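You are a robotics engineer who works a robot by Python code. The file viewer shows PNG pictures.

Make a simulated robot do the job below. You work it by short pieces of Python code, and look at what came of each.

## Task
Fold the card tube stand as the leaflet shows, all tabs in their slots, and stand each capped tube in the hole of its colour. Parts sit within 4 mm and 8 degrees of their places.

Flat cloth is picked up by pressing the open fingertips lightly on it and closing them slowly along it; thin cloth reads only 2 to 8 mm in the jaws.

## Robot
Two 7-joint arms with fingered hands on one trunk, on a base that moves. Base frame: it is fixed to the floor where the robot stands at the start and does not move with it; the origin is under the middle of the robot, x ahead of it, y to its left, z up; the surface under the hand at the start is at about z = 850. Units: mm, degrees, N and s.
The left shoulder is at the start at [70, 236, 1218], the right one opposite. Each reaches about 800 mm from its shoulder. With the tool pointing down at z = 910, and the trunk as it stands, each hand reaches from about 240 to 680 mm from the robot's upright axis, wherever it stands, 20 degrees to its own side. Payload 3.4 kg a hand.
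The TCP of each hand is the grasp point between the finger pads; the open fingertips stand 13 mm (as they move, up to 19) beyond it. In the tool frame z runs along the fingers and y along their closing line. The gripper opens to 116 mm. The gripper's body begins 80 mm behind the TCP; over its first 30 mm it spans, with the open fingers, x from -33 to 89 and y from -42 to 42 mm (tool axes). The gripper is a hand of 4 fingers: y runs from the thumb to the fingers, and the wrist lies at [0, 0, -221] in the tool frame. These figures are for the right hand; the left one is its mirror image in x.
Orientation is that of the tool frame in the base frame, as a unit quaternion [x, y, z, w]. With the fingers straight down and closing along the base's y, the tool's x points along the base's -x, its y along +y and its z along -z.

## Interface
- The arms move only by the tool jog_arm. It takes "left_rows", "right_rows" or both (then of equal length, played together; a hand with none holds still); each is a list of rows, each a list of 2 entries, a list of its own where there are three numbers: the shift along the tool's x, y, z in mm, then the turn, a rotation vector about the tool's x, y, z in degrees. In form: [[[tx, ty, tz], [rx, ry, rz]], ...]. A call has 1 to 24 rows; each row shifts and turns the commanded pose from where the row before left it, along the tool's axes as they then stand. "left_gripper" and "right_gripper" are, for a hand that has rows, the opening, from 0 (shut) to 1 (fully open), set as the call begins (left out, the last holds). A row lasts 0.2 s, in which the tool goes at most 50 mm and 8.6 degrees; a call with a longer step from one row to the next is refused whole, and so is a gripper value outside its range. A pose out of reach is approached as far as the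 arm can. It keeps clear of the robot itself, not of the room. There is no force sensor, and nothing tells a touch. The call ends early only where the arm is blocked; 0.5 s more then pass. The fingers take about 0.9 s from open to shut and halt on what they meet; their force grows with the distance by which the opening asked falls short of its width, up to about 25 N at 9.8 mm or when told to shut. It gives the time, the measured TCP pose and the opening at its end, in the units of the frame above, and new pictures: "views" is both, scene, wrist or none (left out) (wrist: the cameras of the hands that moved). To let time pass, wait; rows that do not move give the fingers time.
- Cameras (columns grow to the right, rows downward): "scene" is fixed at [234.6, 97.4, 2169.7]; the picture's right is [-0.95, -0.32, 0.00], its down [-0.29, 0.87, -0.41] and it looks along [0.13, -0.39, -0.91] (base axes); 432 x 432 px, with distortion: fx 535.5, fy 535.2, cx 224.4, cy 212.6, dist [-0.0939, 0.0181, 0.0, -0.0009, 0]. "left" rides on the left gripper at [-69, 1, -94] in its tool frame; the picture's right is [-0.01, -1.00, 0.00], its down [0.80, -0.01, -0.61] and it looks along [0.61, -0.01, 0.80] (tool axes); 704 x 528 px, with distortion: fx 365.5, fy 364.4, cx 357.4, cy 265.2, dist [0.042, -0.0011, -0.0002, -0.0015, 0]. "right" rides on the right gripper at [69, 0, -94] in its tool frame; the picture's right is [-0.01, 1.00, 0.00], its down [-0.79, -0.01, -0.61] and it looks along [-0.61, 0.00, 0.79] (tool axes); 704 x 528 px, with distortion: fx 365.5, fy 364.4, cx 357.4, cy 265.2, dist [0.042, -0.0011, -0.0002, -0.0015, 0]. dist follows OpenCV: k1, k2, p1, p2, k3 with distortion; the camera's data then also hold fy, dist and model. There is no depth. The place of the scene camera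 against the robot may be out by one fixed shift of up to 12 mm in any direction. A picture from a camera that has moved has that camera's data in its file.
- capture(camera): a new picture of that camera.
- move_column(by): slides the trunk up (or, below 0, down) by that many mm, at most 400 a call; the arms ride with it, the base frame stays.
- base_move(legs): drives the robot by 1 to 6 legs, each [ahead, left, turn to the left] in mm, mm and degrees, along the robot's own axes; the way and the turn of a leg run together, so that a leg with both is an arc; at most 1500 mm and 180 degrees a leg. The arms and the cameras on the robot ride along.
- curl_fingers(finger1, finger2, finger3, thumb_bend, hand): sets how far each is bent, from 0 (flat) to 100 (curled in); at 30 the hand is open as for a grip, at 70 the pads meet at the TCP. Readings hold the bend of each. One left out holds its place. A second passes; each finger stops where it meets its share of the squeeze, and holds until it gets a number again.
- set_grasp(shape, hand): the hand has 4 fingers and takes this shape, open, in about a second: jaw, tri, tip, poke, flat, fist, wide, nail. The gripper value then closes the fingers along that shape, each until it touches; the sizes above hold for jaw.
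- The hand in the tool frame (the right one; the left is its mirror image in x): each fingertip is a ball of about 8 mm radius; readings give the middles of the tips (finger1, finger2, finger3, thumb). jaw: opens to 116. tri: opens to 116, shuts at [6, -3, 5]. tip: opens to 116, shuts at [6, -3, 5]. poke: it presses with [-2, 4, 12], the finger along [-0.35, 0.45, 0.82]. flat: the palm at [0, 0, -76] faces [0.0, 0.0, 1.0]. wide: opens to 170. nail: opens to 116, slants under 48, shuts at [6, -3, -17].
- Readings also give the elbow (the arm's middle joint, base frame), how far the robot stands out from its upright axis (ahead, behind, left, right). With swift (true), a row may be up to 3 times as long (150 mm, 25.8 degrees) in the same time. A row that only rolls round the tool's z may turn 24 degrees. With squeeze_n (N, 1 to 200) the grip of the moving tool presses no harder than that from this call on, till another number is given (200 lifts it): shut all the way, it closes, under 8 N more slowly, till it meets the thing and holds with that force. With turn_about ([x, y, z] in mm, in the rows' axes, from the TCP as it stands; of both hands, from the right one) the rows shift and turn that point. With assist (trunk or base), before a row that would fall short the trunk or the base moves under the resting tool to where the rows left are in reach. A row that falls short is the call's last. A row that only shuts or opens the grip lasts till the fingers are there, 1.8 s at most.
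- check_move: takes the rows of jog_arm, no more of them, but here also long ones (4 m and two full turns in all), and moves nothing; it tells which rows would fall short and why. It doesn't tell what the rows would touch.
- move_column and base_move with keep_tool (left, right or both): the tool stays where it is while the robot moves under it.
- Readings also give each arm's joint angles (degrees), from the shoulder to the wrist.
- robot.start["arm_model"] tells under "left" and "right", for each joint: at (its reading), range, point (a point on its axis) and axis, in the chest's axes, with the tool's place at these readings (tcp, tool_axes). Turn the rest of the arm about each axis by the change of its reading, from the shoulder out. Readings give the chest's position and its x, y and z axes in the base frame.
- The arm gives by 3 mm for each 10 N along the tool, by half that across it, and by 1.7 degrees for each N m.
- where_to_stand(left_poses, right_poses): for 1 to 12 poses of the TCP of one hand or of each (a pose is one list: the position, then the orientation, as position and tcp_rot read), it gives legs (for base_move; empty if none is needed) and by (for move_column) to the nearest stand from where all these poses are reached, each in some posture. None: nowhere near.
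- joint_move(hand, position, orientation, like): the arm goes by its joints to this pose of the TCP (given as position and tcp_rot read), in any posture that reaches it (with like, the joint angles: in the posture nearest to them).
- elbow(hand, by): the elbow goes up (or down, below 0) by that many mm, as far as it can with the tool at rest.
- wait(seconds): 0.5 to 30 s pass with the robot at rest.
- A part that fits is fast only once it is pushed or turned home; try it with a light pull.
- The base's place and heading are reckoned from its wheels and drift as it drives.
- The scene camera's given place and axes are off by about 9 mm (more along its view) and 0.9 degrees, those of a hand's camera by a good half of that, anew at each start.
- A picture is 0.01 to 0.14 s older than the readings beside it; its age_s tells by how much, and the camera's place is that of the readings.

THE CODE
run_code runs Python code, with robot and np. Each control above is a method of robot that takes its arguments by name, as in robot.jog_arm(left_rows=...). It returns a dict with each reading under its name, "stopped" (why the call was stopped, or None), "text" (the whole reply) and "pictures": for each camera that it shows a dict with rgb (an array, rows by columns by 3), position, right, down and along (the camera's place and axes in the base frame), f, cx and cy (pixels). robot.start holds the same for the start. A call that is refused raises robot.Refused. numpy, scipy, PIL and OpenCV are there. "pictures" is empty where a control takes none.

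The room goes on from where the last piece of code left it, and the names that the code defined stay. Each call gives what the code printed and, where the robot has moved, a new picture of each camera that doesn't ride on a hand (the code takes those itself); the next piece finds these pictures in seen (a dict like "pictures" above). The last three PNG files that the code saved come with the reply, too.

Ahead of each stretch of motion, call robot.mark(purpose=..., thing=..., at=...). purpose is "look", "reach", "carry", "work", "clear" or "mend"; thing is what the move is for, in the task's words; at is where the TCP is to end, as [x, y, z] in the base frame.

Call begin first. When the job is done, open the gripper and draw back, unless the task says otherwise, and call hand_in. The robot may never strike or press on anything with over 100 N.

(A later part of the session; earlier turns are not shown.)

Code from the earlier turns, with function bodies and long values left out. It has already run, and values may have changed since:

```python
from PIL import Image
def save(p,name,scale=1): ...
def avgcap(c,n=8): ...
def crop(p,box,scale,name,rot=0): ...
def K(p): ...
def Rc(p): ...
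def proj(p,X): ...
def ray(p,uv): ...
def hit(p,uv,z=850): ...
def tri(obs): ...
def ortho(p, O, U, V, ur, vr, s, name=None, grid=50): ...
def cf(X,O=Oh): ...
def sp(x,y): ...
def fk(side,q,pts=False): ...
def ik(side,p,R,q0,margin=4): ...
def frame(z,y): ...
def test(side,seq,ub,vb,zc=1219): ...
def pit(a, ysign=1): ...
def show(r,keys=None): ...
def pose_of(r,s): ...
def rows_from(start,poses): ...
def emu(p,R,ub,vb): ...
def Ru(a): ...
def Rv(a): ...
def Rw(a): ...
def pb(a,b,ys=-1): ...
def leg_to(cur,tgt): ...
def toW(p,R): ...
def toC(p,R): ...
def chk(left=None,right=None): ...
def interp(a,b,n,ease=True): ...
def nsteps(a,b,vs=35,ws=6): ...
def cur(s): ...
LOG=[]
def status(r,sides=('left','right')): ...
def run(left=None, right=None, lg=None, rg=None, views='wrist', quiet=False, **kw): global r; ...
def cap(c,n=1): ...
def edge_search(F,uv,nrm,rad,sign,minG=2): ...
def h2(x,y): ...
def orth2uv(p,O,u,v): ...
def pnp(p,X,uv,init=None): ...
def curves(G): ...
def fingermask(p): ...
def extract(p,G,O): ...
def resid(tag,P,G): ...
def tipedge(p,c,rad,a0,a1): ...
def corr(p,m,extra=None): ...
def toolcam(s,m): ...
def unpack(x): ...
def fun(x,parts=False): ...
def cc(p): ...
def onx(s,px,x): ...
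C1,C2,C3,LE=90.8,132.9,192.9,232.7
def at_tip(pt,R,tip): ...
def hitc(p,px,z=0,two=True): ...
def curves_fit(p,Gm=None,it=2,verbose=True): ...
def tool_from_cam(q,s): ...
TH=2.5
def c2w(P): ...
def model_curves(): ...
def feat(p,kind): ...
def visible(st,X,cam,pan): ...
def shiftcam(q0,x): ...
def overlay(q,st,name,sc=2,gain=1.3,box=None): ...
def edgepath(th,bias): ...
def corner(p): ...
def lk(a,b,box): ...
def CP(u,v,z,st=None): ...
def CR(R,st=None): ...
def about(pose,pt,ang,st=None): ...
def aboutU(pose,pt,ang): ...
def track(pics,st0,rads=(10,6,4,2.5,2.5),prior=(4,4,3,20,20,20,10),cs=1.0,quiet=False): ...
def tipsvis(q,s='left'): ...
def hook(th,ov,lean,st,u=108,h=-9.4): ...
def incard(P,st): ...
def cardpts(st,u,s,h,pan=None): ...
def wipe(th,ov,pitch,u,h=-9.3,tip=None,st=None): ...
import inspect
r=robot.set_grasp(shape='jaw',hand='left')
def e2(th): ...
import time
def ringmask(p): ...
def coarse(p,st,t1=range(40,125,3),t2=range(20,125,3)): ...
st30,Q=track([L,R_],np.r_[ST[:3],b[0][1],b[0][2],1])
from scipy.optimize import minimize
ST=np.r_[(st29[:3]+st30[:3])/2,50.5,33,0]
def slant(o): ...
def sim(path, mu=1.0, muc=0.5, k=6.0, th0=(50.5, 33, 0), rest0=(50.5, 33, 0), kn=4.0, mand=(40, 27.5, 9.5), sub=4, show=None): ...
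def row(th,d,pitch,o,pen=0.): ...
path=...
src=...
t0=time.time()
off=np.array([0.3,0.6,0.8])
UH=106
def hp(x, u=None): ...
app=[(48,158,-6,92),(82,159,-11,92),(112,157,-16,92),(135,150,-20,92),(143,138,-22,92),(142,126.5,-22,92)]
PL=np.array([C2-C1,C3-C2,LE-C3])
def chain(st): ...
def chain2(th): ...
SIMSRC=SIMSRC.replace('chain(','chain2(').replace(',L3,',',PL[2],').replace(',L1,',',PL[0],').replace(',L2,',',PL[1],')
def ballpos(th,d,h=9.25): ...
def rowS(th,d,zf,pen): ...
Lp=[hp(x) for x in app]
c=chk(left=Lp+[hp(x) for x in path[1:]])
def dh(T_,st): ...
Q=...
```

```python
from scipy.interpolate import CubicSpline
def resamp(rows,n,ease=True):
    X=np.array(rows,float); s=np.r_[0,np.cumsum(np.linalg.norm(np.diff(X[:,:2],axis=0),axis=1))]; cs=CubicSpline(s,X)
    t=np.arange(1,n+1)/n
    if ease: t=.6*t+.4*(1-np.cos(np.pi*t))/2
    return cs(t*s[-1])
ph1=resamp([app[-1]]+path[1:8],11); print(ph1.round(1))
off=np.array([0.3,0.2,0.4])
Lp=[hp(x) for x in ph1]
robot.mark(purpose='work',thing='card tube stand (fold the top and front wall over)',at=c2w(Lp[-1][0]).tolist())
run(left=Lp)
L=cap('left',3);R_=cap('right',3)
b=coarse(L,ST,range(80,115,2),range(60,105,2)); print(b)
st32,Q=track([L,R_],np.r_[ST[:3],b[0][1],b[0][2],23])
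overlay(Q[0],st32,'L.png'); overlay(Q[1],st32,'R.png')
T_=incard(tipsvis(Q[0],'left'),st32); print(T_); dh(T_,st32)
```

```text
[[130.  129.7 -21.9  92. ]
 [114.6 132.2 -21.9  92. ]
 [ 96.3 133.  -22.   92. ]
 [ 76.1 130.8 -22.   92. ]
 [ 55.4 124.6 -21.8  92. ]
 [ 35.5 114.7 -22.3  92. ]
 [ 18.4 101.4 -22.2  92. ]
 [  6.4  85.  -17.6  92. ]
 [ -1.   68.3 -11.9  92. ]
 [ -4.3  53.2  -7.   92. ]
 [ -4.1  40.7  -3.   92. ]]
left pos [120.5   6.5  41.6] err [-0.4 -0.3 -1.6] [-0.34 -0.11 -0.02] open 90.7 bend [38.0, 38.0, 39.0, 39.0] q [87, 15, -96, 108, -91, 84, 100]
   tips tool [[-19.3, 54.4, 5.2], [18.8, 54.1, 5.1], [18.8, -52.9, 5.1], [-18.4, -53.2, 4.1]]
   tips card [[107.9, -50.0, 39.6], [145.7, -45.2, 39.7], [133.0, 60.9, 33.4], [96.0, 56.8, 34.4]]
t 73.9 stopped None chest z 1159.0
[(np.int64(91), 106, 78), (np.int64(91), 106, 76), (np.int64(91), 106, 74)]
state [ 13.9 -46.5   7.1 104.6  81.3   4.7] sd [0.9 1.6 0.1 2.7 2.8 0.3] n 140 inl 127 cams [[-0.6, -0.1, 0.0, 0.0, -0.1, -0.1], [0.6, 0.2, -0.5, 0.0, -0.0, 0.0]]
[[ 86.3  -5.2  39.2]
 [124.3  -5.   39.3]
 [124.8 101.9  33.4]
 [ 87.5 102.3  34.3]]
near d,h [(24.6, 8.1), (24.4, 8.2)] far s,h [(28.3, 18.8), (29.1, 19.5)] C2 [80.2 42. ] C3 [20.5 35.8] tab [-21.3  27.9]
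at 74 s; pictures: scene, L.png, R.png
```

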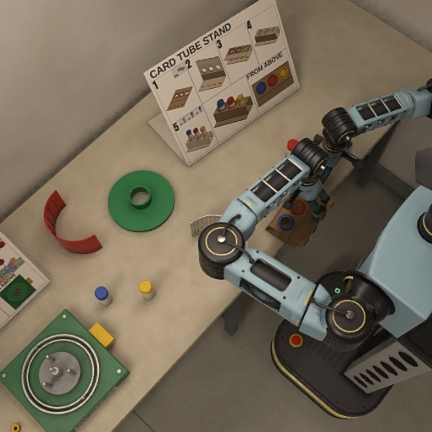

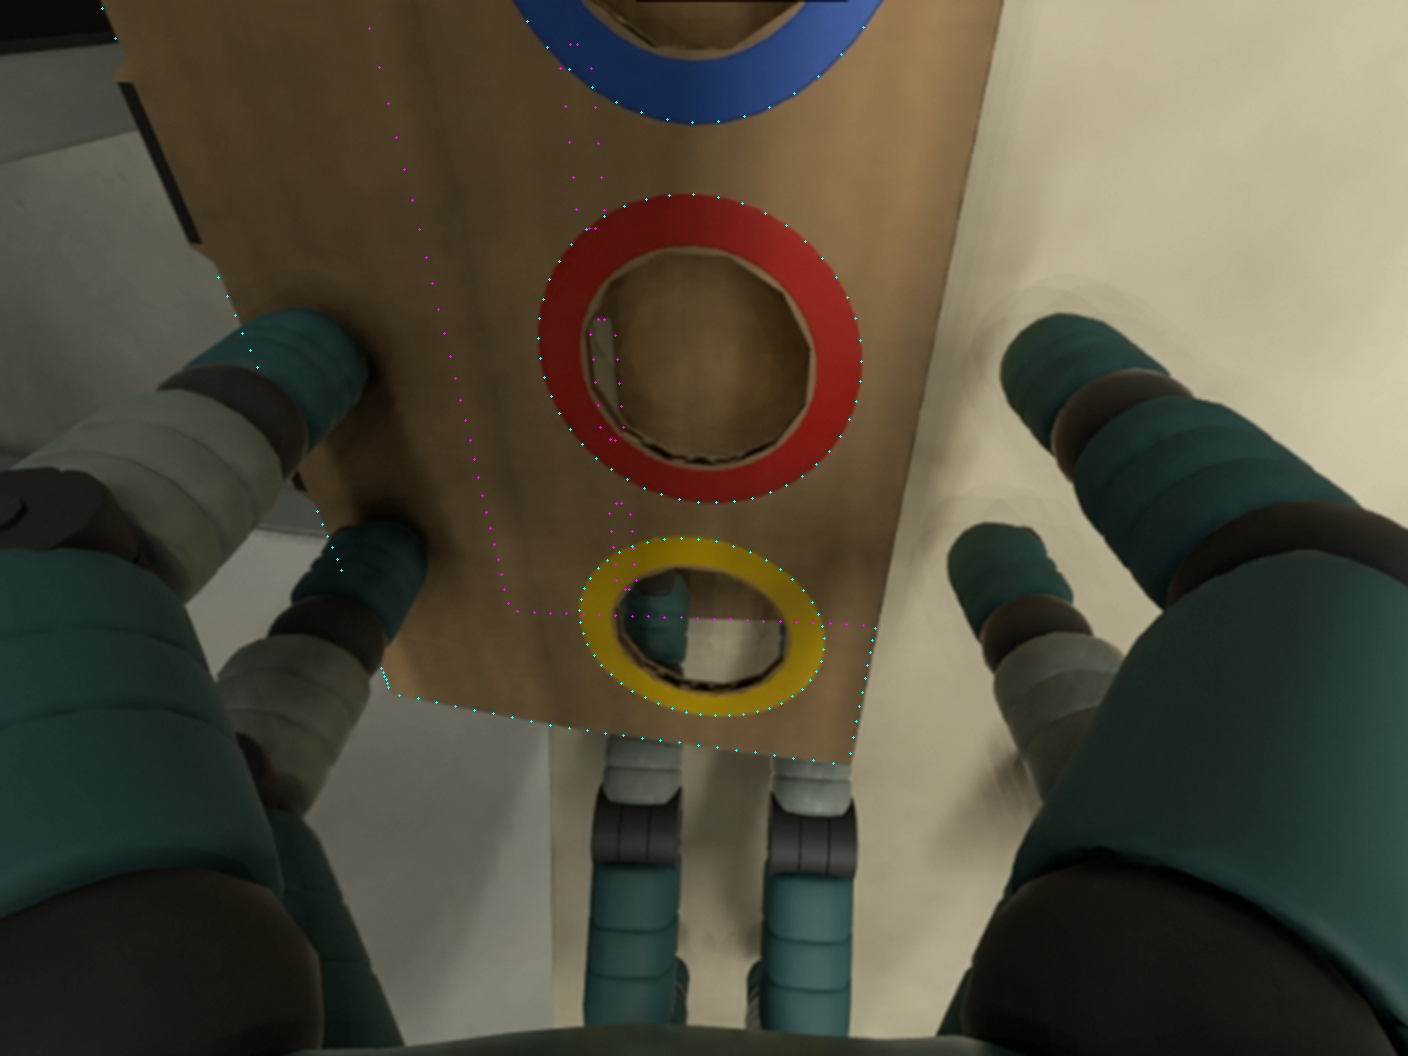

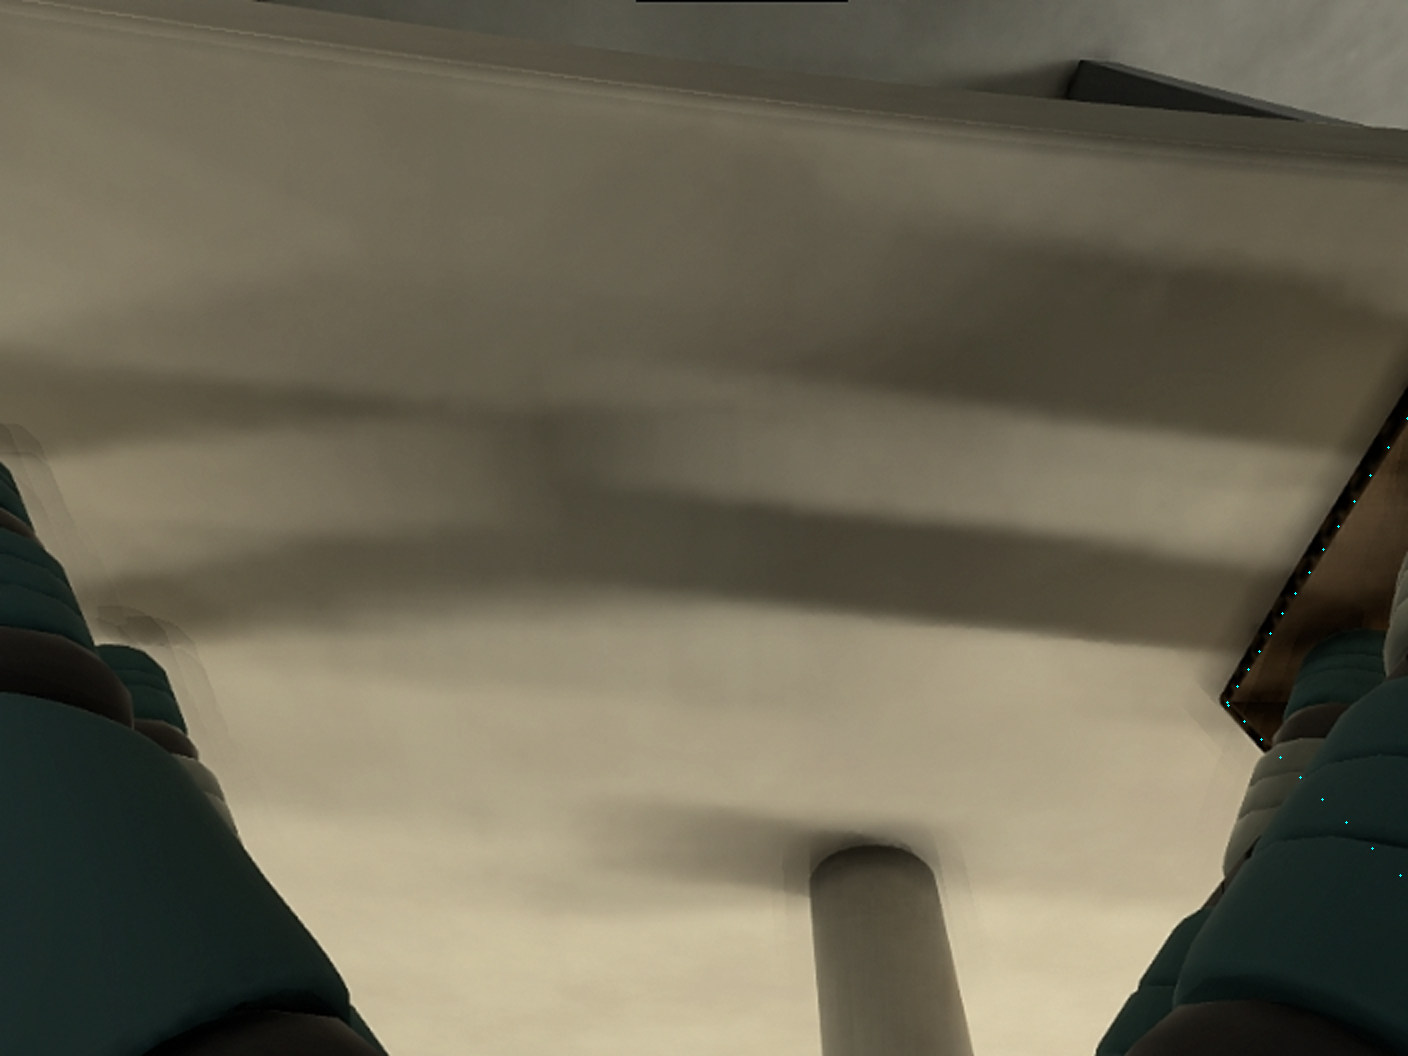

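```python
def sim2(path,th0,thmax,mu=1.8,muc=.5,k0=8.,hard=.11,kn=4.,mand=(38,26.8,9.5),show=None):
    th=np.array(th0,float); tm=np.array(thmax,float); anc={}; out=[]
    Ml=lambda t: k0*(t if t<10 else 10+hard*(t-10))
    Wl=lambda t: k0*(t*t/2 if t<10 else 50+10*(t-10)+hard*(t-10)**2/2)
    def Ec(t,m):
        r_=max(0,.5*(m-8)); kk=Ml(max(m,1e-3))/max(m-r_,1e-3)
        return (.5*kk*(t-r_)**2 if t<=m else .5*kk*(m-r_)**2+Wl(t)-Wl(m))*np.pi/180
    def cons(th,nb,fb,an,af):
        P,T,N,f=chain2(th); c={}
        for name,b,i,ang,rad,sg in (('n',nb,2,an,9.25,1),('f',fb,0,af,9.25,1),('m',np.array(mand[:2]),1,0,mand[2]+1.25,-1)):
            s=(b-P[i])@T[i]; h=sg*(b-P[i])@N[i]; ex=s-np.clip(s,0,PL[i]); dist=np.hypot(ex,h) if (h>0 or abs(ex)>0) else h
            c[name]=(rad-dist, s+sg*8*(f[i]-ang), s, mu)
        e=P[3]+2.7*T[2]; zb=e[1]-1.25*abs(N[2][1]); vb=e[0]
        floor=2.5 if (0<vb<29.2 or 31.4<vb<C1) else (0 if vb>0 else -99)
        c['t']=(floor-zb,vb,vb,muc); return c
    for j in range(len(path)):
        for t in (np.linspace(0,1,9)[1:] if j else [1]):
            x=np.array(path[j])*t+np.array(path[max(j-1,0)])*(1-t); nb=x[:2]; a=np.radians(x[2]); fb=nb+(x[3]+16)*np.array([np.cos(a),np.sin(a)])
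            an=a+np.radians(slant(x[3])); af=a-np.radians(slant(x[3])); c=cons(th,nb,fb,an,af)
            for n_ in c:
                if n_ not in anc: anc[n_]=[c[n_][1],2. if n_=='n' else 0.]
            Nn={n_:anc[n_][1] for n_ in c}
            for it in range(6):
                def E(th):
                    e=sum(Ec(th[i],tm[i]) for i in range(3))
                    for n_,(pen,s,_,m) in cons(th,nb,fb,an,af).items():
                        e+=.5*kn*max(pen,0)**2; ds=abs(s-anc[n_][0]); lim=m*Nn[n_]/kn
                        e+=.5*kn*ds**2 if ds<lim else kn*lim*(ds-lim/2)
                    return e
                th=minimize(E,th,method='BFGS',options=dict(gtol=1e-4)).x; c=cons(th,nb,fb,an,af)
                Nn={n_:.4*Nn[n_]+.6*kn*max(c[n_][0],0) for n_ in c}
            tm=np.maximum(tm,th); fr={}
            for n_,(pen,s,_,m) in c.items():
                Nf=kn*max(pen,0); lim=m*Nf/kn; ds=np.clip(s-anc[n_][0],-lim,lim); anc[n_]=[s-ds,Nf]; fr[n_]=(Nf,kn*ds)
        P,T,N,f=chain2(th); e=P[3]+2.7*T[2]; out.append((th.copy(),c['n'][2],fr,e,P[2],fb))
        print(j,np.round(path[j],1),'th',th.round(0),'d %.1f'%c['n'][2],'C3',P[2].round(1),'tab',e.round(1),'fb',fb.round(1),' '.join('%s %.1f/%.1f'%(n_,*v) for n_,v in fr.items() if v[0]>0.01))
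    return out
th0=st32[3:6]
p2=[row(th0,24.5,-3,91,.4),row((94,89,8),25,0,80,.4),rowS((91,95,26),23.5,39,1.),rowS((91,92.5,51),21,38.7,1.6),rowS((90.5,88.5,73),19,38.3,2),rowS((90,87.3,92.7),17,38,2.4),rowS((90,90.5,89.5),17,37.5,2.4)]
for mu,k0 in ((1.8,8),(1.,8),(1.8,13)):
    print(mu,k0); sim2(p2,th0,th0,mu=mu,k0=k0)
print(incard(tipsvis(Q[1],'right'),st32))
```

```text
1.8 8
0 [-5.2 40.  -3.  91. ] th [104.  81.   5.] d 24.6 C3 [20.6 36. ] tab [-21.1  27.9] fb [101.7  34.4] n 1.7/0.4
1 [ 1.7 44.   0.  80. ] th [93. 91.  6.] d 25.9 C3 [28.7 39.6] tab [-13.2  32.6] fb [97.7 44. ] n 1.8/-0.8 f 0.4/0.8
2 [ 6.1 31.6  4.7 76.6] th [91. 95. 24.] d 23.1 C3 [30.2 36.4] tab [-6.3 14.6] fb [98.4 39.1] n 4.0/-3.7 f 3.0/-5.4 m 1.2/1.8
3 [11.8 27.   7.8 70.8] th [91. 93. 50.] d 20.8 C3 [30.3 39.3] tab [5.4 4.9] fb [97.8 38.8] n 5.5/-3.9 f 6.9/-6.2
4 [17.7 28.6  7.  64.6] th [91. 88. 74.] d 19.1 C3 [30.4 44.6] tab [17.9  4. ] fb [97.7 38.4] n 7.1/-2.1 f 8.0/-5.3
5 [24.  29.2  6.8 58.2] th [90. 86. 94.] d 17.8 C3 [30.9 47. ] tab [31.4  4.5] fb [97.6 38. ] n 8.7/0.2 f 9.6/-4.4
6 [24.  25.8  9.  58.6] th [90. 89. 92.] d 18.5 C3 [30.7 44.5] tab [31.7  2. ] fb [97.6 37.5] n 8.4/2.3 f 9.1/-7.7 t 2.2/0.1
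1.0 8
0 [-5.2 40.  -3.  91. ] th [104.  81.   5.] d 24.6 C3 [20.6 36. ] tab [-21.1  27.9] fb [101.7  34.4] n 1.7/0.4
1 [ 1.7 44.   0.  80. ] th [93. 91.  6.] d 25.9 C3 [28.7 39.6] tab [-13.2  32.6] fb [97.7 44. ] n 1.8/-0.8 f 0.4/0.4
2 [ 6.1 31.6  4.7 76.6] th [92. 95. 24.] d 22.9 C3 [30.  36.2] tab [-6.5 14.5] fb [98.4 39.1] n 4.1/-2.7 f 2.2/-2.2 m 1.7/1.6
3 [11.8 27.   7.8 70.8] th [91. 95. 46.] d 20.1 C3 [30.5 37.7] tab [3.8 4.7] fb [97.8 38.8] n 5.5/-4.4 f 7.1/-3.0
4 [17.7 28.6  7.  64.6] th [90. 89. 72.] d 18.2 C3 [30.5 43.5] tab [17.   3.2] fb [97.7 38.4] n 7.3/-2.4 f 8.3/-2.2
5 [24.  29.2  6.8 58.2] th [90. 88. 93.] d 16.8 C3 [31. 46.] tab [31.   3.5] fb [97.6 38. ] n 9.1/0.0 f 10.1/-1.2
6 [24.  25.8  9.  58.6] th [90. 90. 91.] d 17.9 C3 [30.8 43.8] tab [31.4  1.3] fb [97.6 37.5] n 8.7/3.7 f 9.5/-4.5
1.8 13
0 [-5.2 40.  -3.  91. ] th [104.  81.   5.] d 24.6 C3 [20.6 36.1] tab [-21.1  28.2] fb [101.7  34.4] n 2.7/0.6
1 [ 1.7 44.   0.  80. ] th [93. 90.  6.] d 25.9 C3 [28.7 39.8] tab [-13.3  33. ] fb [97.7 44. ] n 2.9/-0.8 f 0.3/0.5
2 [ 6.1 31.6  4.7 76.6] th [91. 96. 21.] d 23.4 C3 [30.3 36. ] tab [-7.  15.7] fb [98.4 39.1] n 6.2/-4.1 f 3.3/-6.0 m 2.7/2.1
3 [11.8 27.   7.8 70.8] th [89. 96. 41.] d 21.0 C3 [31.5 37.3] tab [2.3 6.5] fb [97.8 38.8] n 8.0/-7.3 f 10.3/-6.9
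4 [17.7 28.6  7.  64.6] th [89. 91. 67.] d 19.5 C3 [31.5 43.8] tab [14.5  4.8] fb [97.7 38.4] n 10.6/-4.3 f 11.7/-6.0
5 [24.  29.2  6.8 58.2] th [88. 88. 87.] d 18.4 C3 [32.1 46.8] tab [27.3  4.6] fb [97.6 38. ] n 12.9/-1.2 f 13.8/-5.1
6 [24.  25.8  9.  58.6] th [89. 90. 85.] d 19.2 C3 [31.8 44.3] tab [27.7  2. ] fb [97.6 37.5] n 12.9/1.2 f 13.1/-8.5 t 2.4/0.1
[[158.8  38.6   8.2]
 [158.2  76.1   9. ]
 [346.4  74.8  16.1]
 [347.1  36.7  16.6]]
at 74 s; pictures: none, as the robot has not moved
```

```python
ST=np.r_[(st32[:3]+ST[:3])/2,st32[3:6]]
off=np.array([0.5,0.7,1.2])
sA=[(0.5,42,-0.9,84),(2.8,36.5,2.,84),(5.3,32,4.4,84)]
sim2([p2[0]]+[np.array(x) for x in sA],th0,th0)
run(left=[hp(x) for x in sA],lg=85/116)
L=cap('left',3);R_=cap('right',3)
st33,Q=track([L,R_],np.r_[ST[:3],92,95,22])
overlay(Q[0],st33,'L.png'); overlay(Q[1],st33,'R.png',sc=4,box=(560,150,704,450))
T_=incard(tipsvis(Q[0],'left'),st33); print(T_); dh(T_,st33)
```

```text
0 [-5.2 40.  -3.  91. ] th [104.  81.   5.] d 24.6 C3 [20.6 36. ] tab [-21.1  27.9] fb [101.7  34.4] n 1.7/0.4
1 [ 0.5 42.  -0.9 84. ] th [95. 90.  6.] d 25.4 C3 [27.1 38. ] tab [-14.7  30.2] fb [100.5  40.4] n 1.8/-0.2
2 [ 2.8 36.5  2.  84. ] th [94. 93. 11.] d 24.3 C3 [28.6 36. ] tab [-11.9  22.9] fb [102.7  40. ] n 3.4/-1.9 m 1.9/2.1
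3 [ 5.3 32.   4.4 84. ] th [93. 94. 23.] d 22.9 C3 [29.3 36.1] tab [-7.7 15.2] fb [105.   39.7] n 4.0/-2.4 m 1.8/3.2
left pos [120.6   9.1  42.1] err [-0.2 -2.7  0.1] [-0.38 -0.04 -0.25] open 85.3 bend [39.0, 39.0, 41.0, 41.0] q [90, 14, -98, 112, -98, 84, 105]
   tips tool [[-18.8, 52.4, 4.2], [19.6, 53.6, 3.6], [18.7, -51.5, 5.4], [-18.4, -50.6, 5.4]]
   tips card [[108.0, -44.7, 34.2], [146.3, -41.4, 34.8], [133.1, 62.7, 40.3], [96.3, 57.5, 40.3]]
t 75.3 stopped None chest z 1159.0
state [ 13.2 -46.2   6.9  98.1  90.5  11.4] sd [0.9 1.7 0.1 2.9 2.9 0.3] n 143 inl 123 cams [[-0.2, 0.1, -0.4, 0.0, -0.1, -0.1], [0.2, -0.1, -0.4, 0.0, -0.0, 0.1]]
[[ 87.5   2.6  33.8]
 [125.8   1.3  34.3]
 [125.4 106.2  40. ]
 [ 88.4 105.5  40. ]]
near d,h [(21.7, 7.6), (22.7, 8.6)] far s,h [(36.2, 20.7), (36.3, 20.0)] C2 [84.9 42.9] C3 [25.6 34. ] tab [-14.4  19.5]
at 75 s; pictures: scene, L.png, R.png
```

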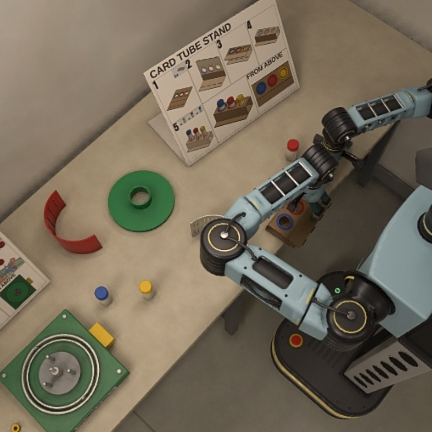

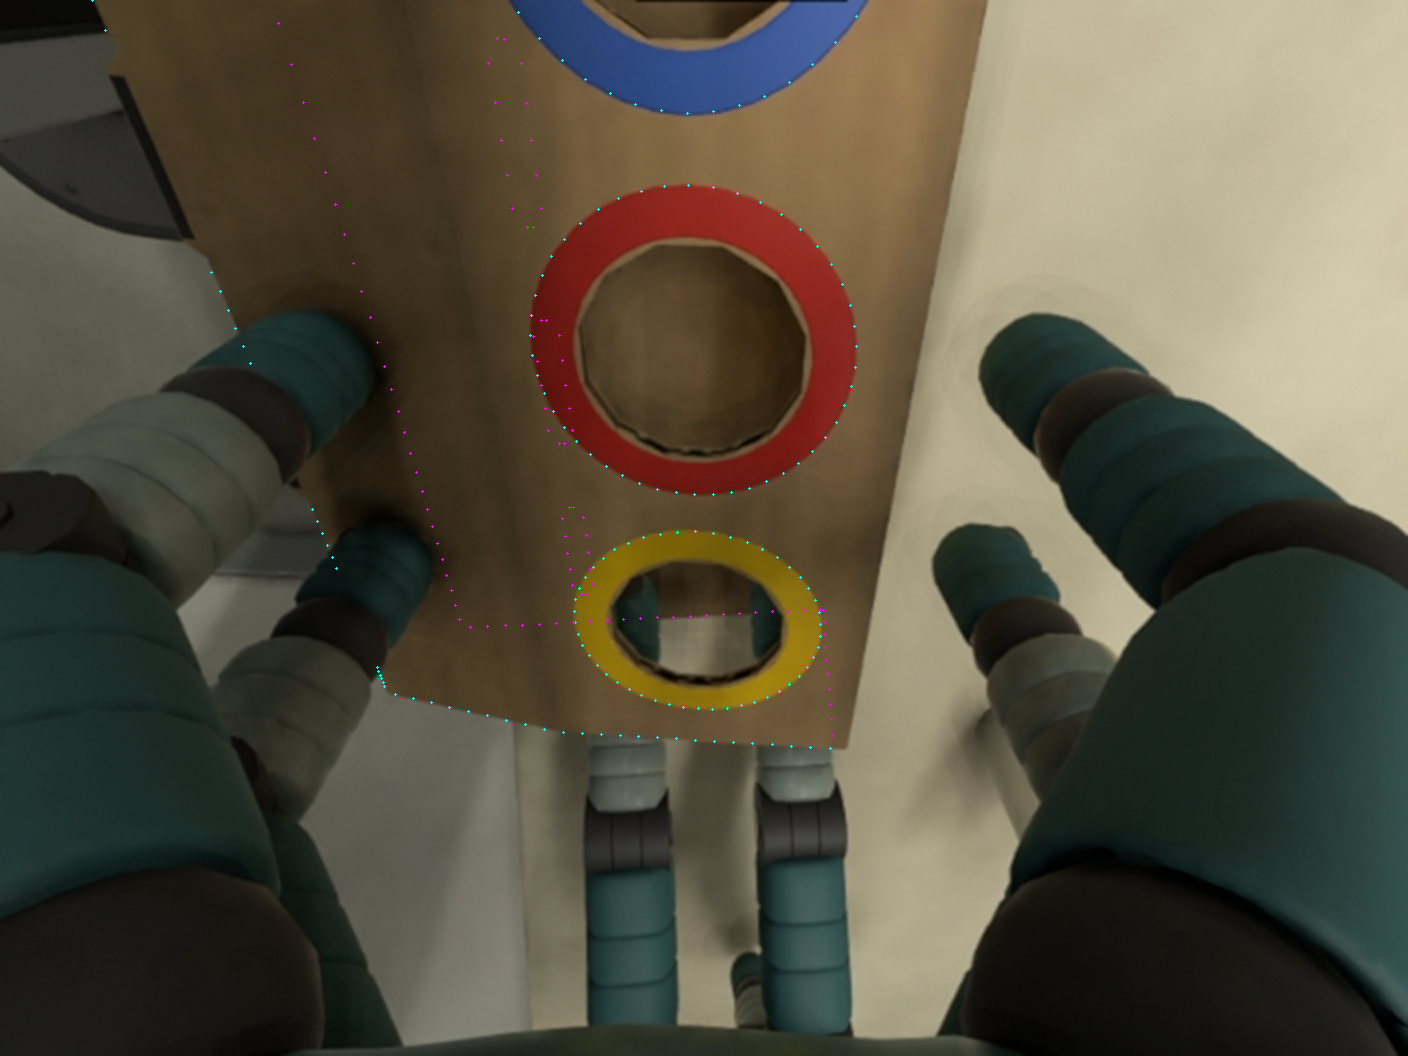

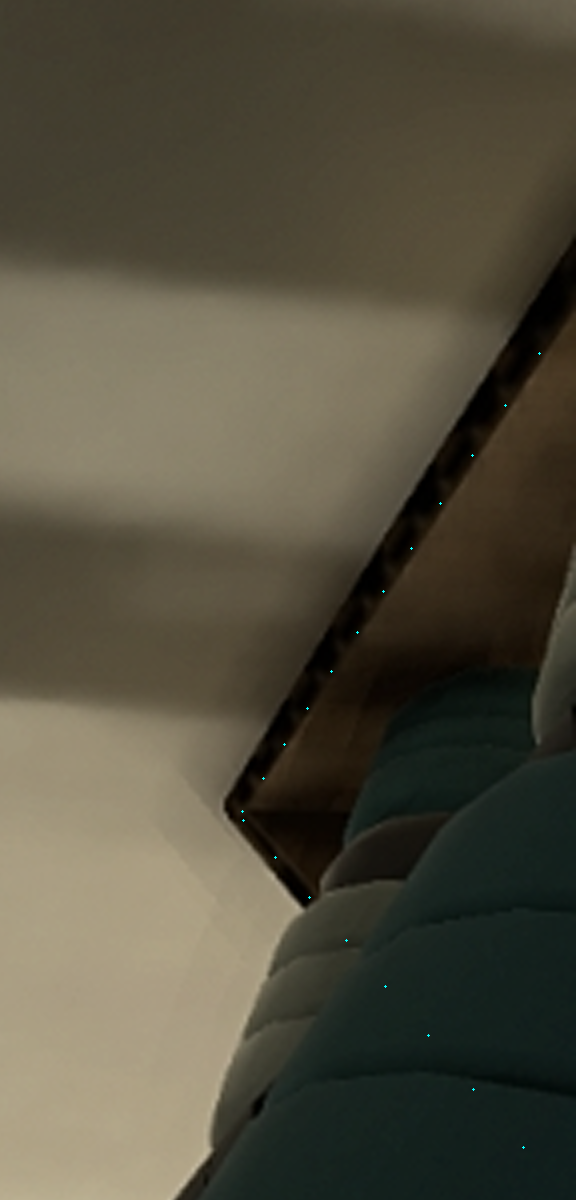

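```python
ST=np.r_[(st33[:3]+ST[:3])/2,st33[3:6]]
sB=[(7,39.5,0.3,77),(8.2,35.5,2.5,77),(9.3,30.3,5.6,77)]
run(left=[hp(x) for x in sB],lg=77.5/116)
L=cap('left',3);R_=cap('right',3)
st34,Q=track([L,R_],np.r_[ST[:3],90,98,22])
overlay(Q[0],st34,'L.png'); overlay(Q[1],st34,'R.png',sc=4,box=(560,150,704,450))
T_=incard(tipsvis(Q[0],'left'),st34); print(T_); dh(T_,st34)
```

```text
left pos [119.6  11.   41.1] err [-0.8 -1.1  0.1] [-0.39 -0.21 -0.06] open 80.4 bend [39.0, 39.0, 43.0, 44.0] q [90, 14, -98, 113, -99, 84, 106]
   tips tool [[-18.8, 52.4, 4.2], [19.6, 53.6, 3.6], [19.5, -47.9, 5.6], [-19.1, -48.6, 4.6]]
   tips card [[107.2, -42.7, 32.1], [145.5, -39.3, 32.7], [133.2, 61.2, 39.9], [94.8, 57.1, 40.9]]
t 76.5 stopped None chest z 1159.0
state [ 12.7 -46.1   4.7  89.2  98.6  11. ] sd [0.9 1.6 0.2 2.6 2.7 0.9] n 56 inl 28 cams [[0.2, 0.1, -0.6, -0.0, -0.0, 0.1], [-0.1, -0.1, 0.0, -0.1, -0.0, -0.1]]
[[ 90.6   3.5  32.4]
 [129.1   3.8  33. ]
 [125.  105.   40.2]
 [ 86.4 104.1  41.2]]
near d,h [(27.8, 6.5), (27.3, 7.0)] far s,h [(39.1, 13.7), (40.1, 12.8)] C2 [91.4 43.3] C3 [31.9 35.2] tab [-8.3 21.5]
at 77 s; pictures: scene, L.png, R.png
```

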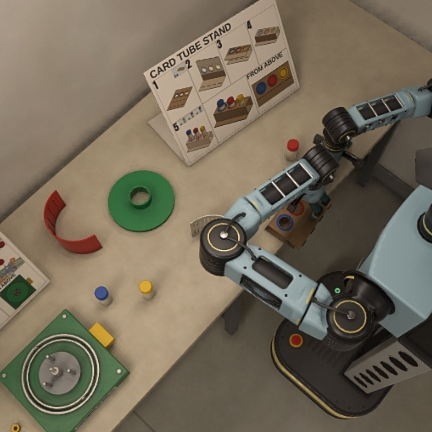

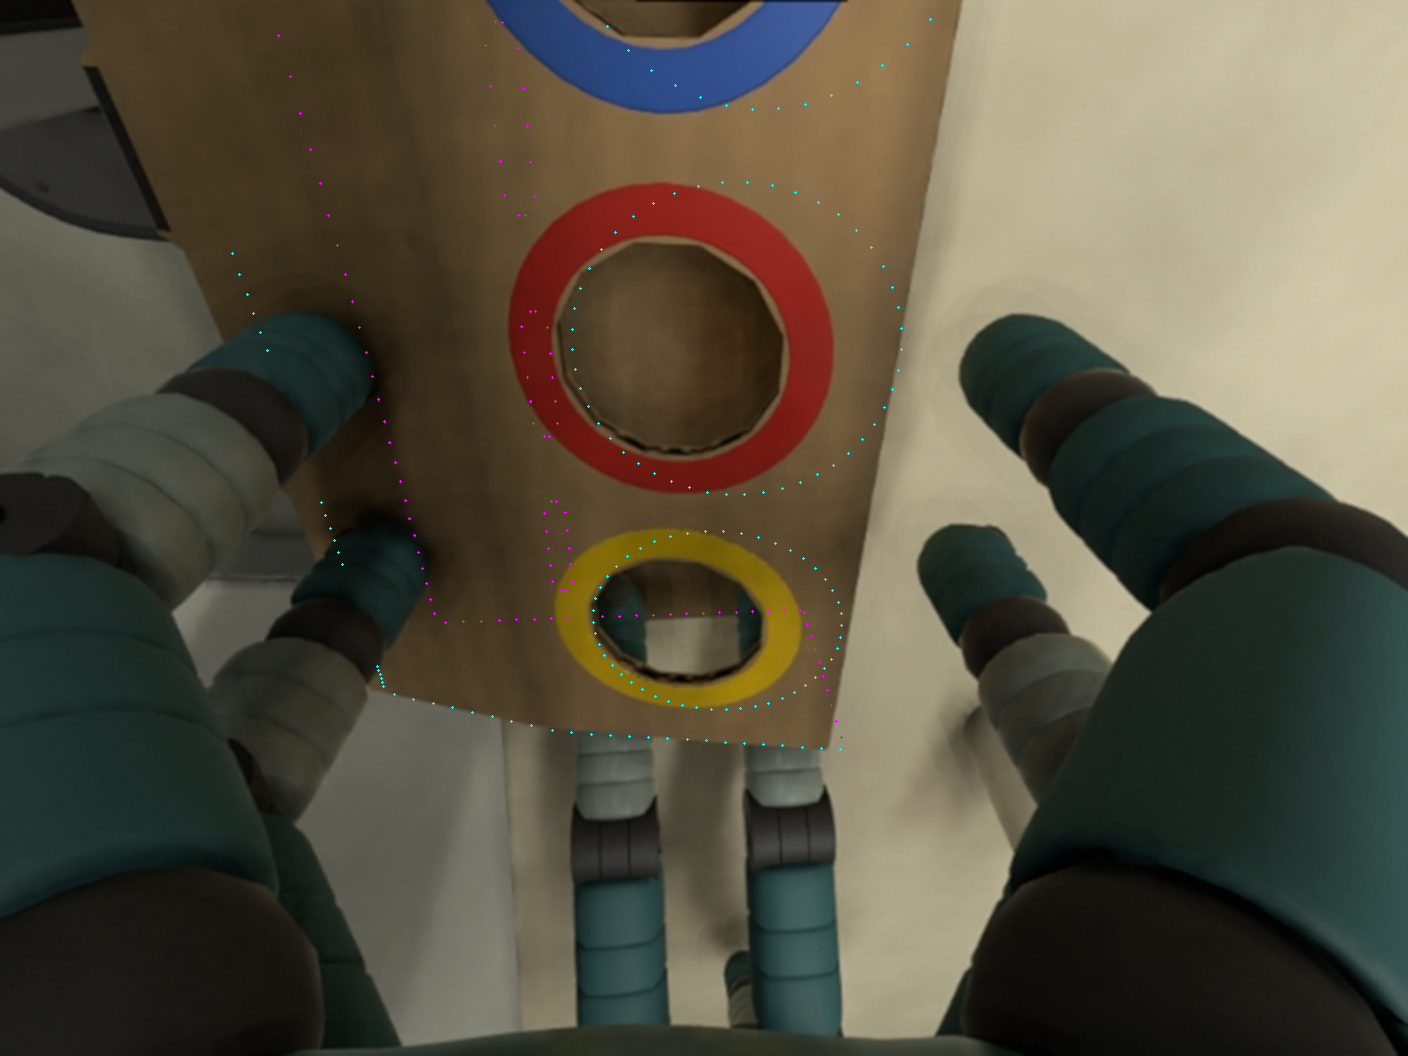

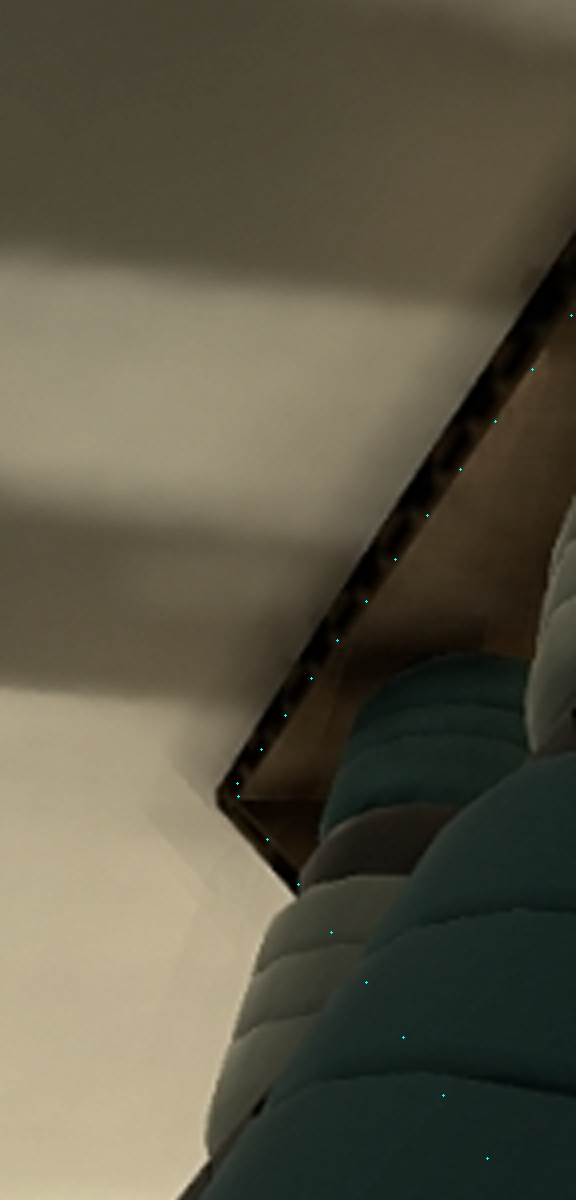

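```python
st34,Q=track([L,R_],np.r_[ST[:3],99,91,12])
overlay(Q[0],st34,'L.png')
T_=incard(tipsvis(Q[0],'left'),st34); print(T_); dh(T_,st34)
rr=robot.capture(camera='right'); print(rr['text'])
status(r,['right'])
print(incard(tipsvis(Q[1],'right'),st34))
```

```text
state [ 13.2 -48.1   6.5  99.   91.4  10.1] sd [0.9 3.2 0.1 4.5 4.6 0.4] n 137 inl 120 cams [[-0.1, 0.1, -0.7, -0.0, 0.0, -0.0], [0.1, 0.0, -0.1, 0.0, -0.0, 0.0]]
[[ 88.1   5.3  32.2]
 [126.5   4.2  32.8]
 [125.9 105.5  40.1]
 [ 87.3 106.   41. ]]
near d,h [(18.5, 7.2), (19.4, 8.2)] far s,h [(36.1, 20.6), (36.9, 21.2)] C2 [84.2 42.8] C3 [25.2 31.9] tab [-14.6  17. ]
taken
right pos [265.8  29.1  -1.9] err [-4.1 -2.2  1.9] [-0.09  2.17  0.38] open 169.5 bend [0.0, 0.0, 0.0, 0.0] q [47, 51, -62, 127, -117, 100, 151]
   tips tool [[19.4, 93.8, -13.3], [-18.5, 94.3, -12.5], [-19.6, -93.6, -13.0], [18.5, -94.8, -13.6]]
   tips card [[174.4, -0.9, 8.3], [169.6, 36.7, 7.6], [356.1, 59.1, 14.1], [361.6, 21.4, 14.7]]
t 76.5 stopped None chest z 1159.0
[[161.2  40.    9.2]
 [160.6  77.9   8.6]
 [348.3  79.3  15.6]
 [349.6  41.3  16. ]]
at 77 s; pictures: L.png
```

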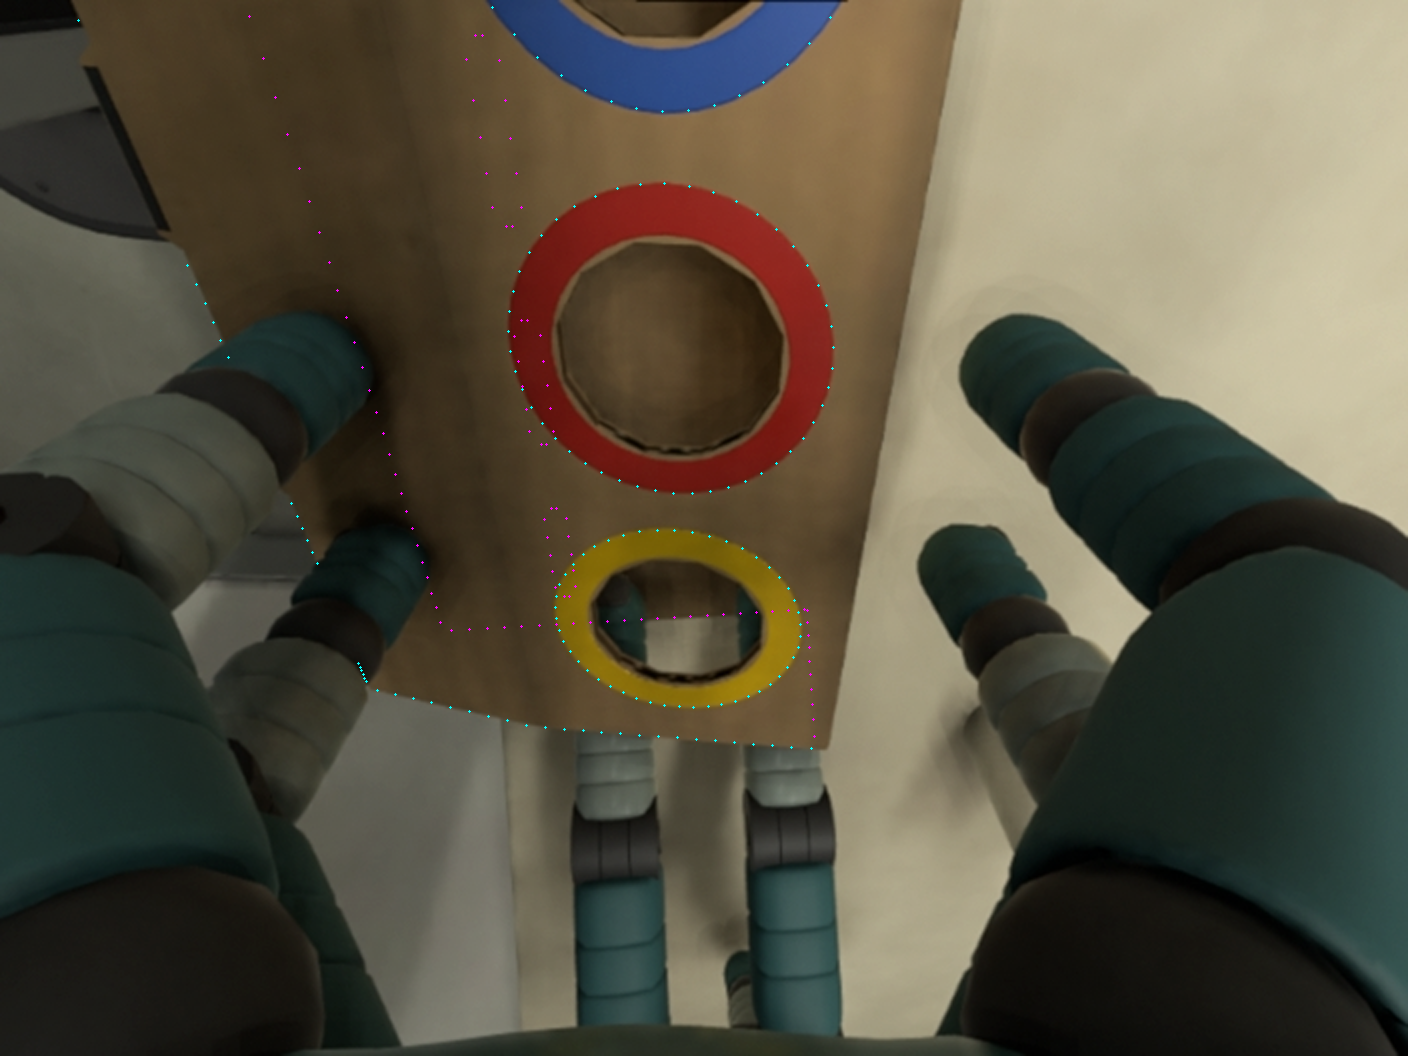

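```python
import io,contextlib
pp=[np.array(app[-1],float)]+[x+np.array([-1.,-1.2,0,0]) for x in ph1]
for hard in (.02,.11):
  for mu in (.5,.8,1.1,1.5,2.2):
    with contextlib.redirect_stdout(io.StringIO()):
        o=sim2(pp,(50.5,33,0),(106,74,10),mu=mu,hard=hard,mand=(39,24,9.5))
    print(hard,mu,[round(float(x[1]),1) for x in o],o[-1][0].round(1))
Ls=[p for p in LOG if p['cam']=='left']
print(len(Ls))
im=np.hstack([p['rgb'][250:528,250:450] for p in Ls[-3:]]); Image.fromarray(im).resize((1800,834),Image.BICUBIC).save('a.png')
Rs_=[p for p in LOG if p['cam']=='right']
im=np.hstack([np.clip(p['rgb'][230:528,560:704]*1.8,0,255).astype(np.uint8) for p in Rs_[-4:]]); Image.fromarray(im).resize((1728,894),Image.BICUBIC).save('b.png')
```

```text
0.02 0.5 [35.6, 34.1, 33.6, 33.3, 33.1, 32.6, 32.2, 31.4, 30.3, 29.5, 28.8, 28.2] [99.4 87.1  4.3]
0.02 0.8 [35.5, 34.1, 33.6, 33.3, 33.0, 32.4, 31.8, 30.9, 29.8, 28.9, 28.2, 27.6] [100.3  86.3   4.3]
0.02 1.1 [35.4, 34.2, 33.5, 33.2, 32.8, 32.1, 31.5, 30.4, 29.3, 28.4, 27.6, 27.1] [101.   85.6   4.2]
0.02 1.5 [35.3, 34.2, 33.5, 33.1, 32.7, 31.9, 31.1, 29.9, 28.7, 27.8, 27.1, 26.5] [101.8  84.8   4.2]
0.02 2.2 [35.1, 34.3, 33.4, 32.9, 32.4, 31.5, 30.6, 29.2, 28.0, 27.1, 26.3, 25.7] [102.9  83.7   4.1]
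0.11 0.5 [35.6, 34.2, 33.7, 33.6, 33.5, 33.3, 33.1, 32.7, 31.6, 30.7, 30.0, 29.4] [97.6 88.1  6.5]
0.11 0.8 [35.6, 34.2, 33.7, 33.5, 33.4, 33.0, 32.7, 32.0, 30.9, 30.0, 29.3, 28.7] [98.6 87.1  6.4]
0.11 1.1 [35.5, 34.2, 33.6, 33.4, 33.2, 32.7, 32.3, 31.5, 30.3, 29.4, 28.7, 28.1] [99.4 86.4  6.3]
0.11 1.5 [35.5, 34.3, 33.6, 33.3, 33.0, 32.4, 31.9, 30.9, 29.7, 28.8, 28.0, 27.4] [100.4  85.5   6.2]
0.11 2.2 [35.4, 34.4, 33.5, 33.1, 32.7, 32.0, 31.3, 30.1, 28.9, 27.9, 27.1, 26.5] [101.7  84.3   6. ]
34
at 77 s; pictures: a.png, b.png
```

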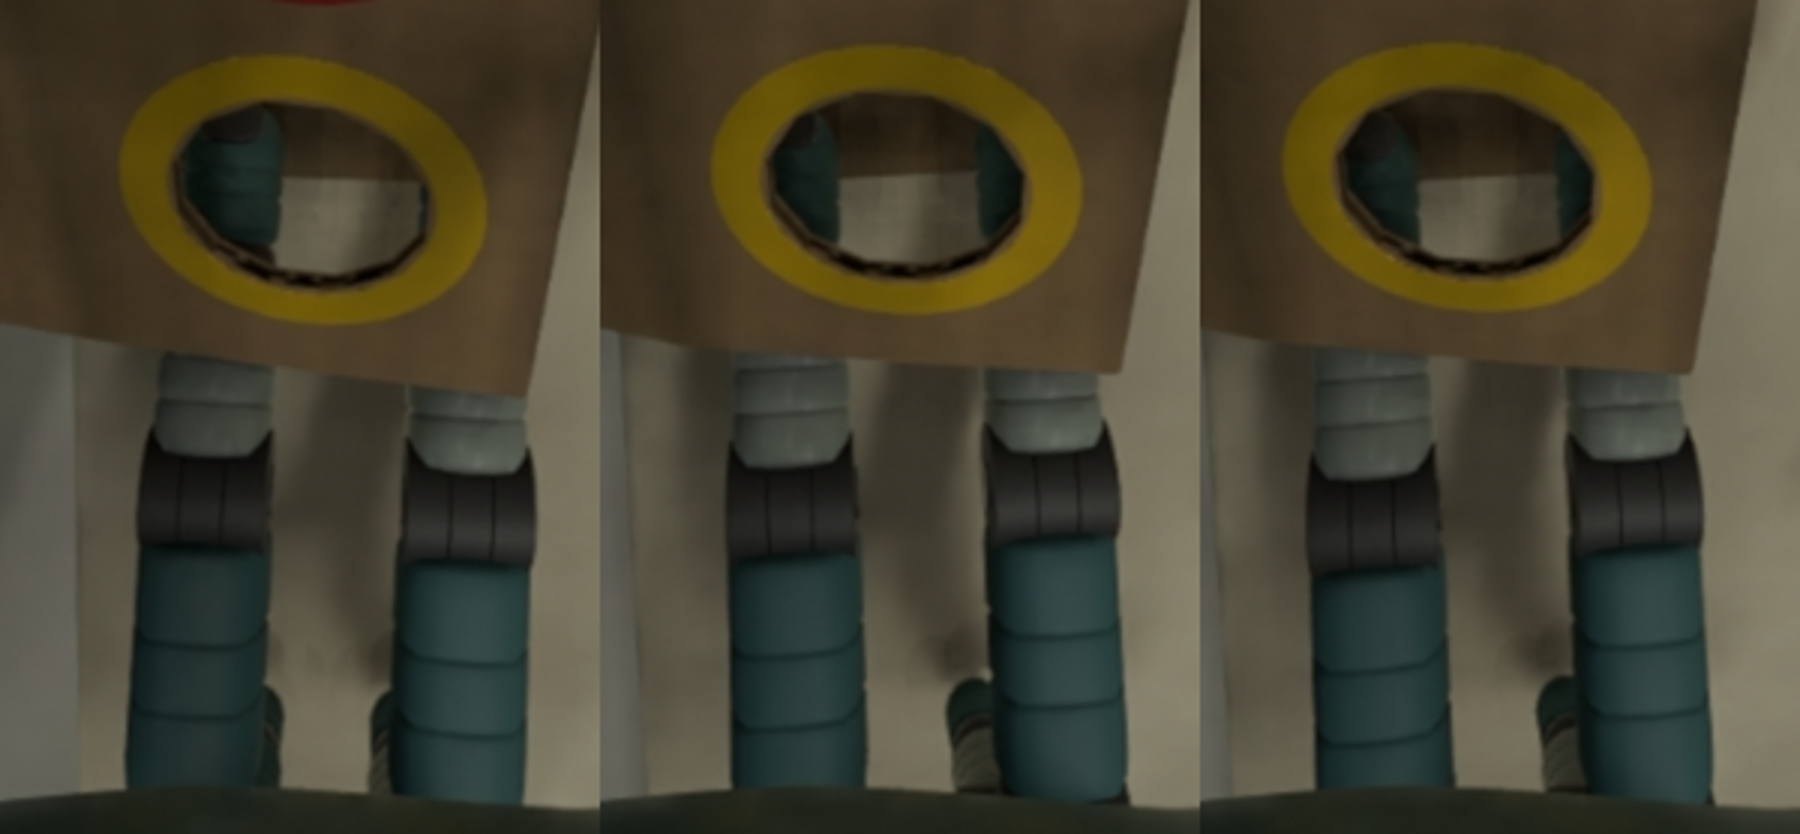

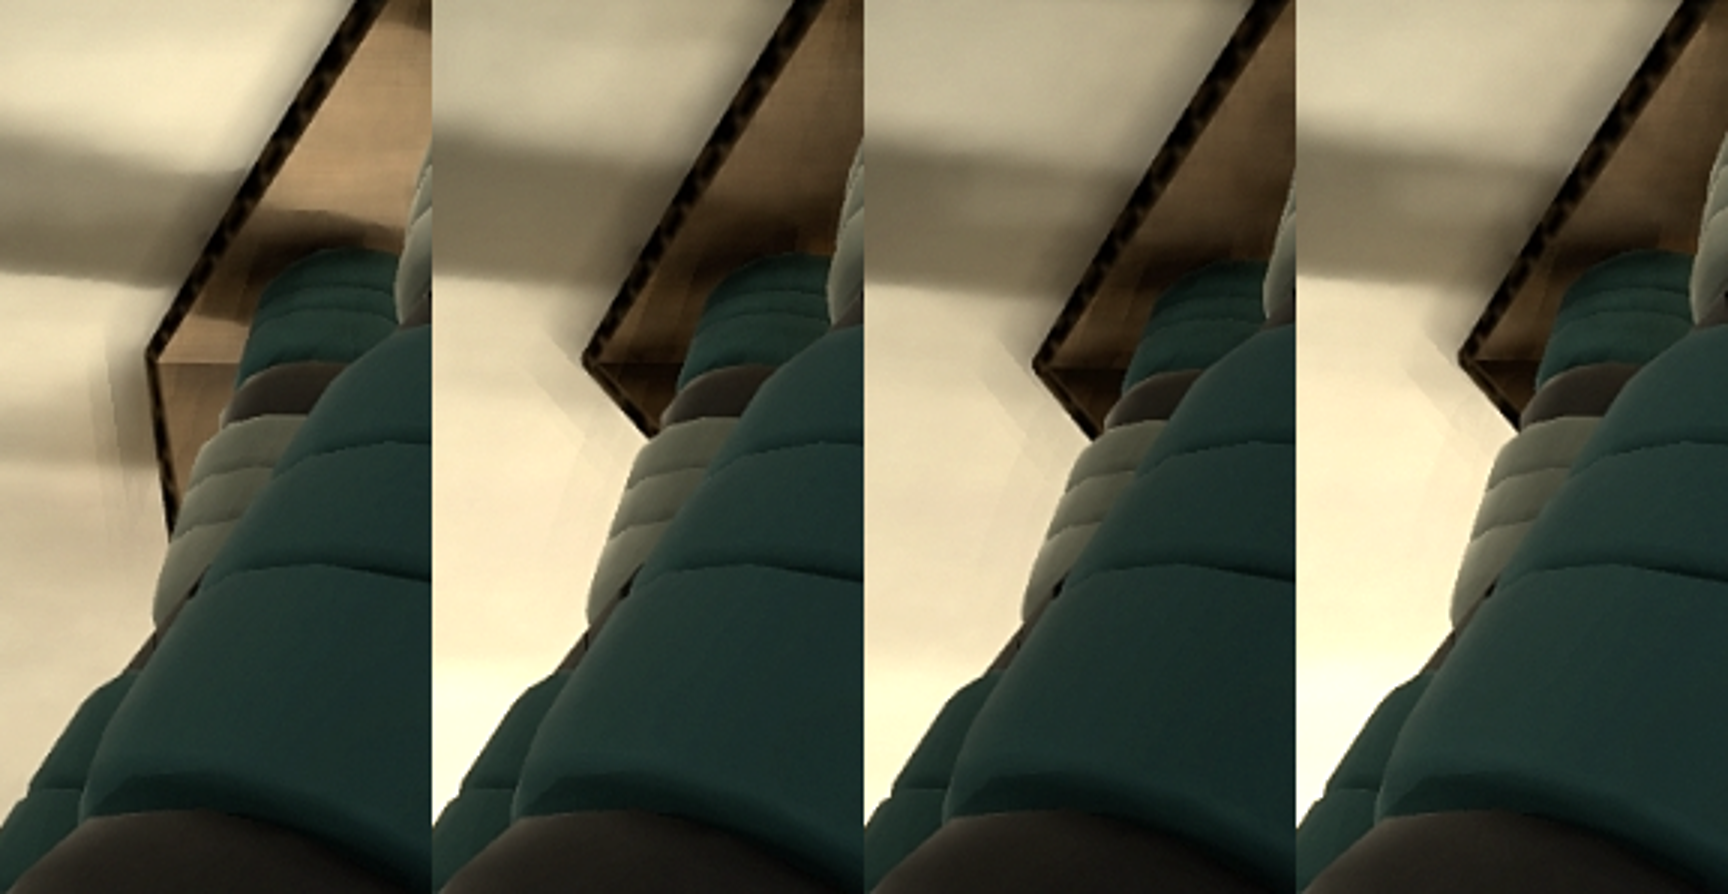

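```python
def nearball(pose,y=53.,z=4.):  # commanded near-ball point in card coordinates
    return incard(pose[0]-off+pose[1]@np.array([0,y,z]),ST)
def hpy(v,z,pitch,y=53.,zt=4.):
    p,R=at_tip(CP(UH,v,z),CR(pit(pitch,-1)),[0,y,zt]); return (p+off,R)
n0=nearball(cur('left')); print(n0)
sl=[hpy(n0[1]-14.8*t,n0[2]-5.9*t,5.6+3*t) for t in (.3,.7,1)]
run(left=sl,lg=92/116)
L=cap('left',3);R_=cap('right',3)
b=coarse(L,ST,range(90,125,1),range(70,105,1)); print(b)
st35,Q=track([L,R_],np.r_[ST[:3],b[0][1],b[0][2],14])
overlay(Q[0],st35,'L.png')
T_=incard(tipsvis(Q[0],'left'),st35); print(T_); dh(T_,st35)
```

```text
[106.    2.7  30.7]
left pos [122.2  -4.7  36.1] err [-0.1 -1.5 -1.8] [-0.25  0.02 -0.08] open 91.9 bend [37.0, 37.0, 39.0, 39.0] q [90, 12, -100, 117, -102, 84, 112]
   tips tool [[-18.7, 56.3, 4.3], [19.0, 55.6, 3.9], [18.9, -52.7, 5.6], [-19.0, -53.8, 4.9]]
   tips card [[110.2, -61.6, 23.7], [147.6, -56.4, 24.2], [134.6, 50.2, 38.2], [96.8, 46.6, 39.1]]
t 77.8 stopped None chest z 1158.7
[(np.int64(91), 102, 87), (np.int64(91), 102, 86), (np.int64(91), 102, 85)]
state [ 13.3 -46.6   6.5  98.8  91.9  12.4] sd [0.9 3.2 0.1 4.6 4.6 0.4] n 135 inl 116 cams [[-0.1, 0.0, -0.3, -0.0, 0.0, -0.1], [0.1, 0.0, -0.1, 0.1, -0.0, 0.1]]
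[[ 88.8 -13.8  24.3]
 [126.5 -13.1  24.8]
 [125.9  94.4  38.7]
 [ 88.1  95.2  39.6]]
near d,h [(38.9, 8.6), (38.1, 8.8)] far s,h [(36.5, 9.3), (37.2, 10.2)] C2 [84.3 42.8] C3 [25.4 31.7] tab [-13.7  15. ]
at 78 s; pictures: scene, L.png
```

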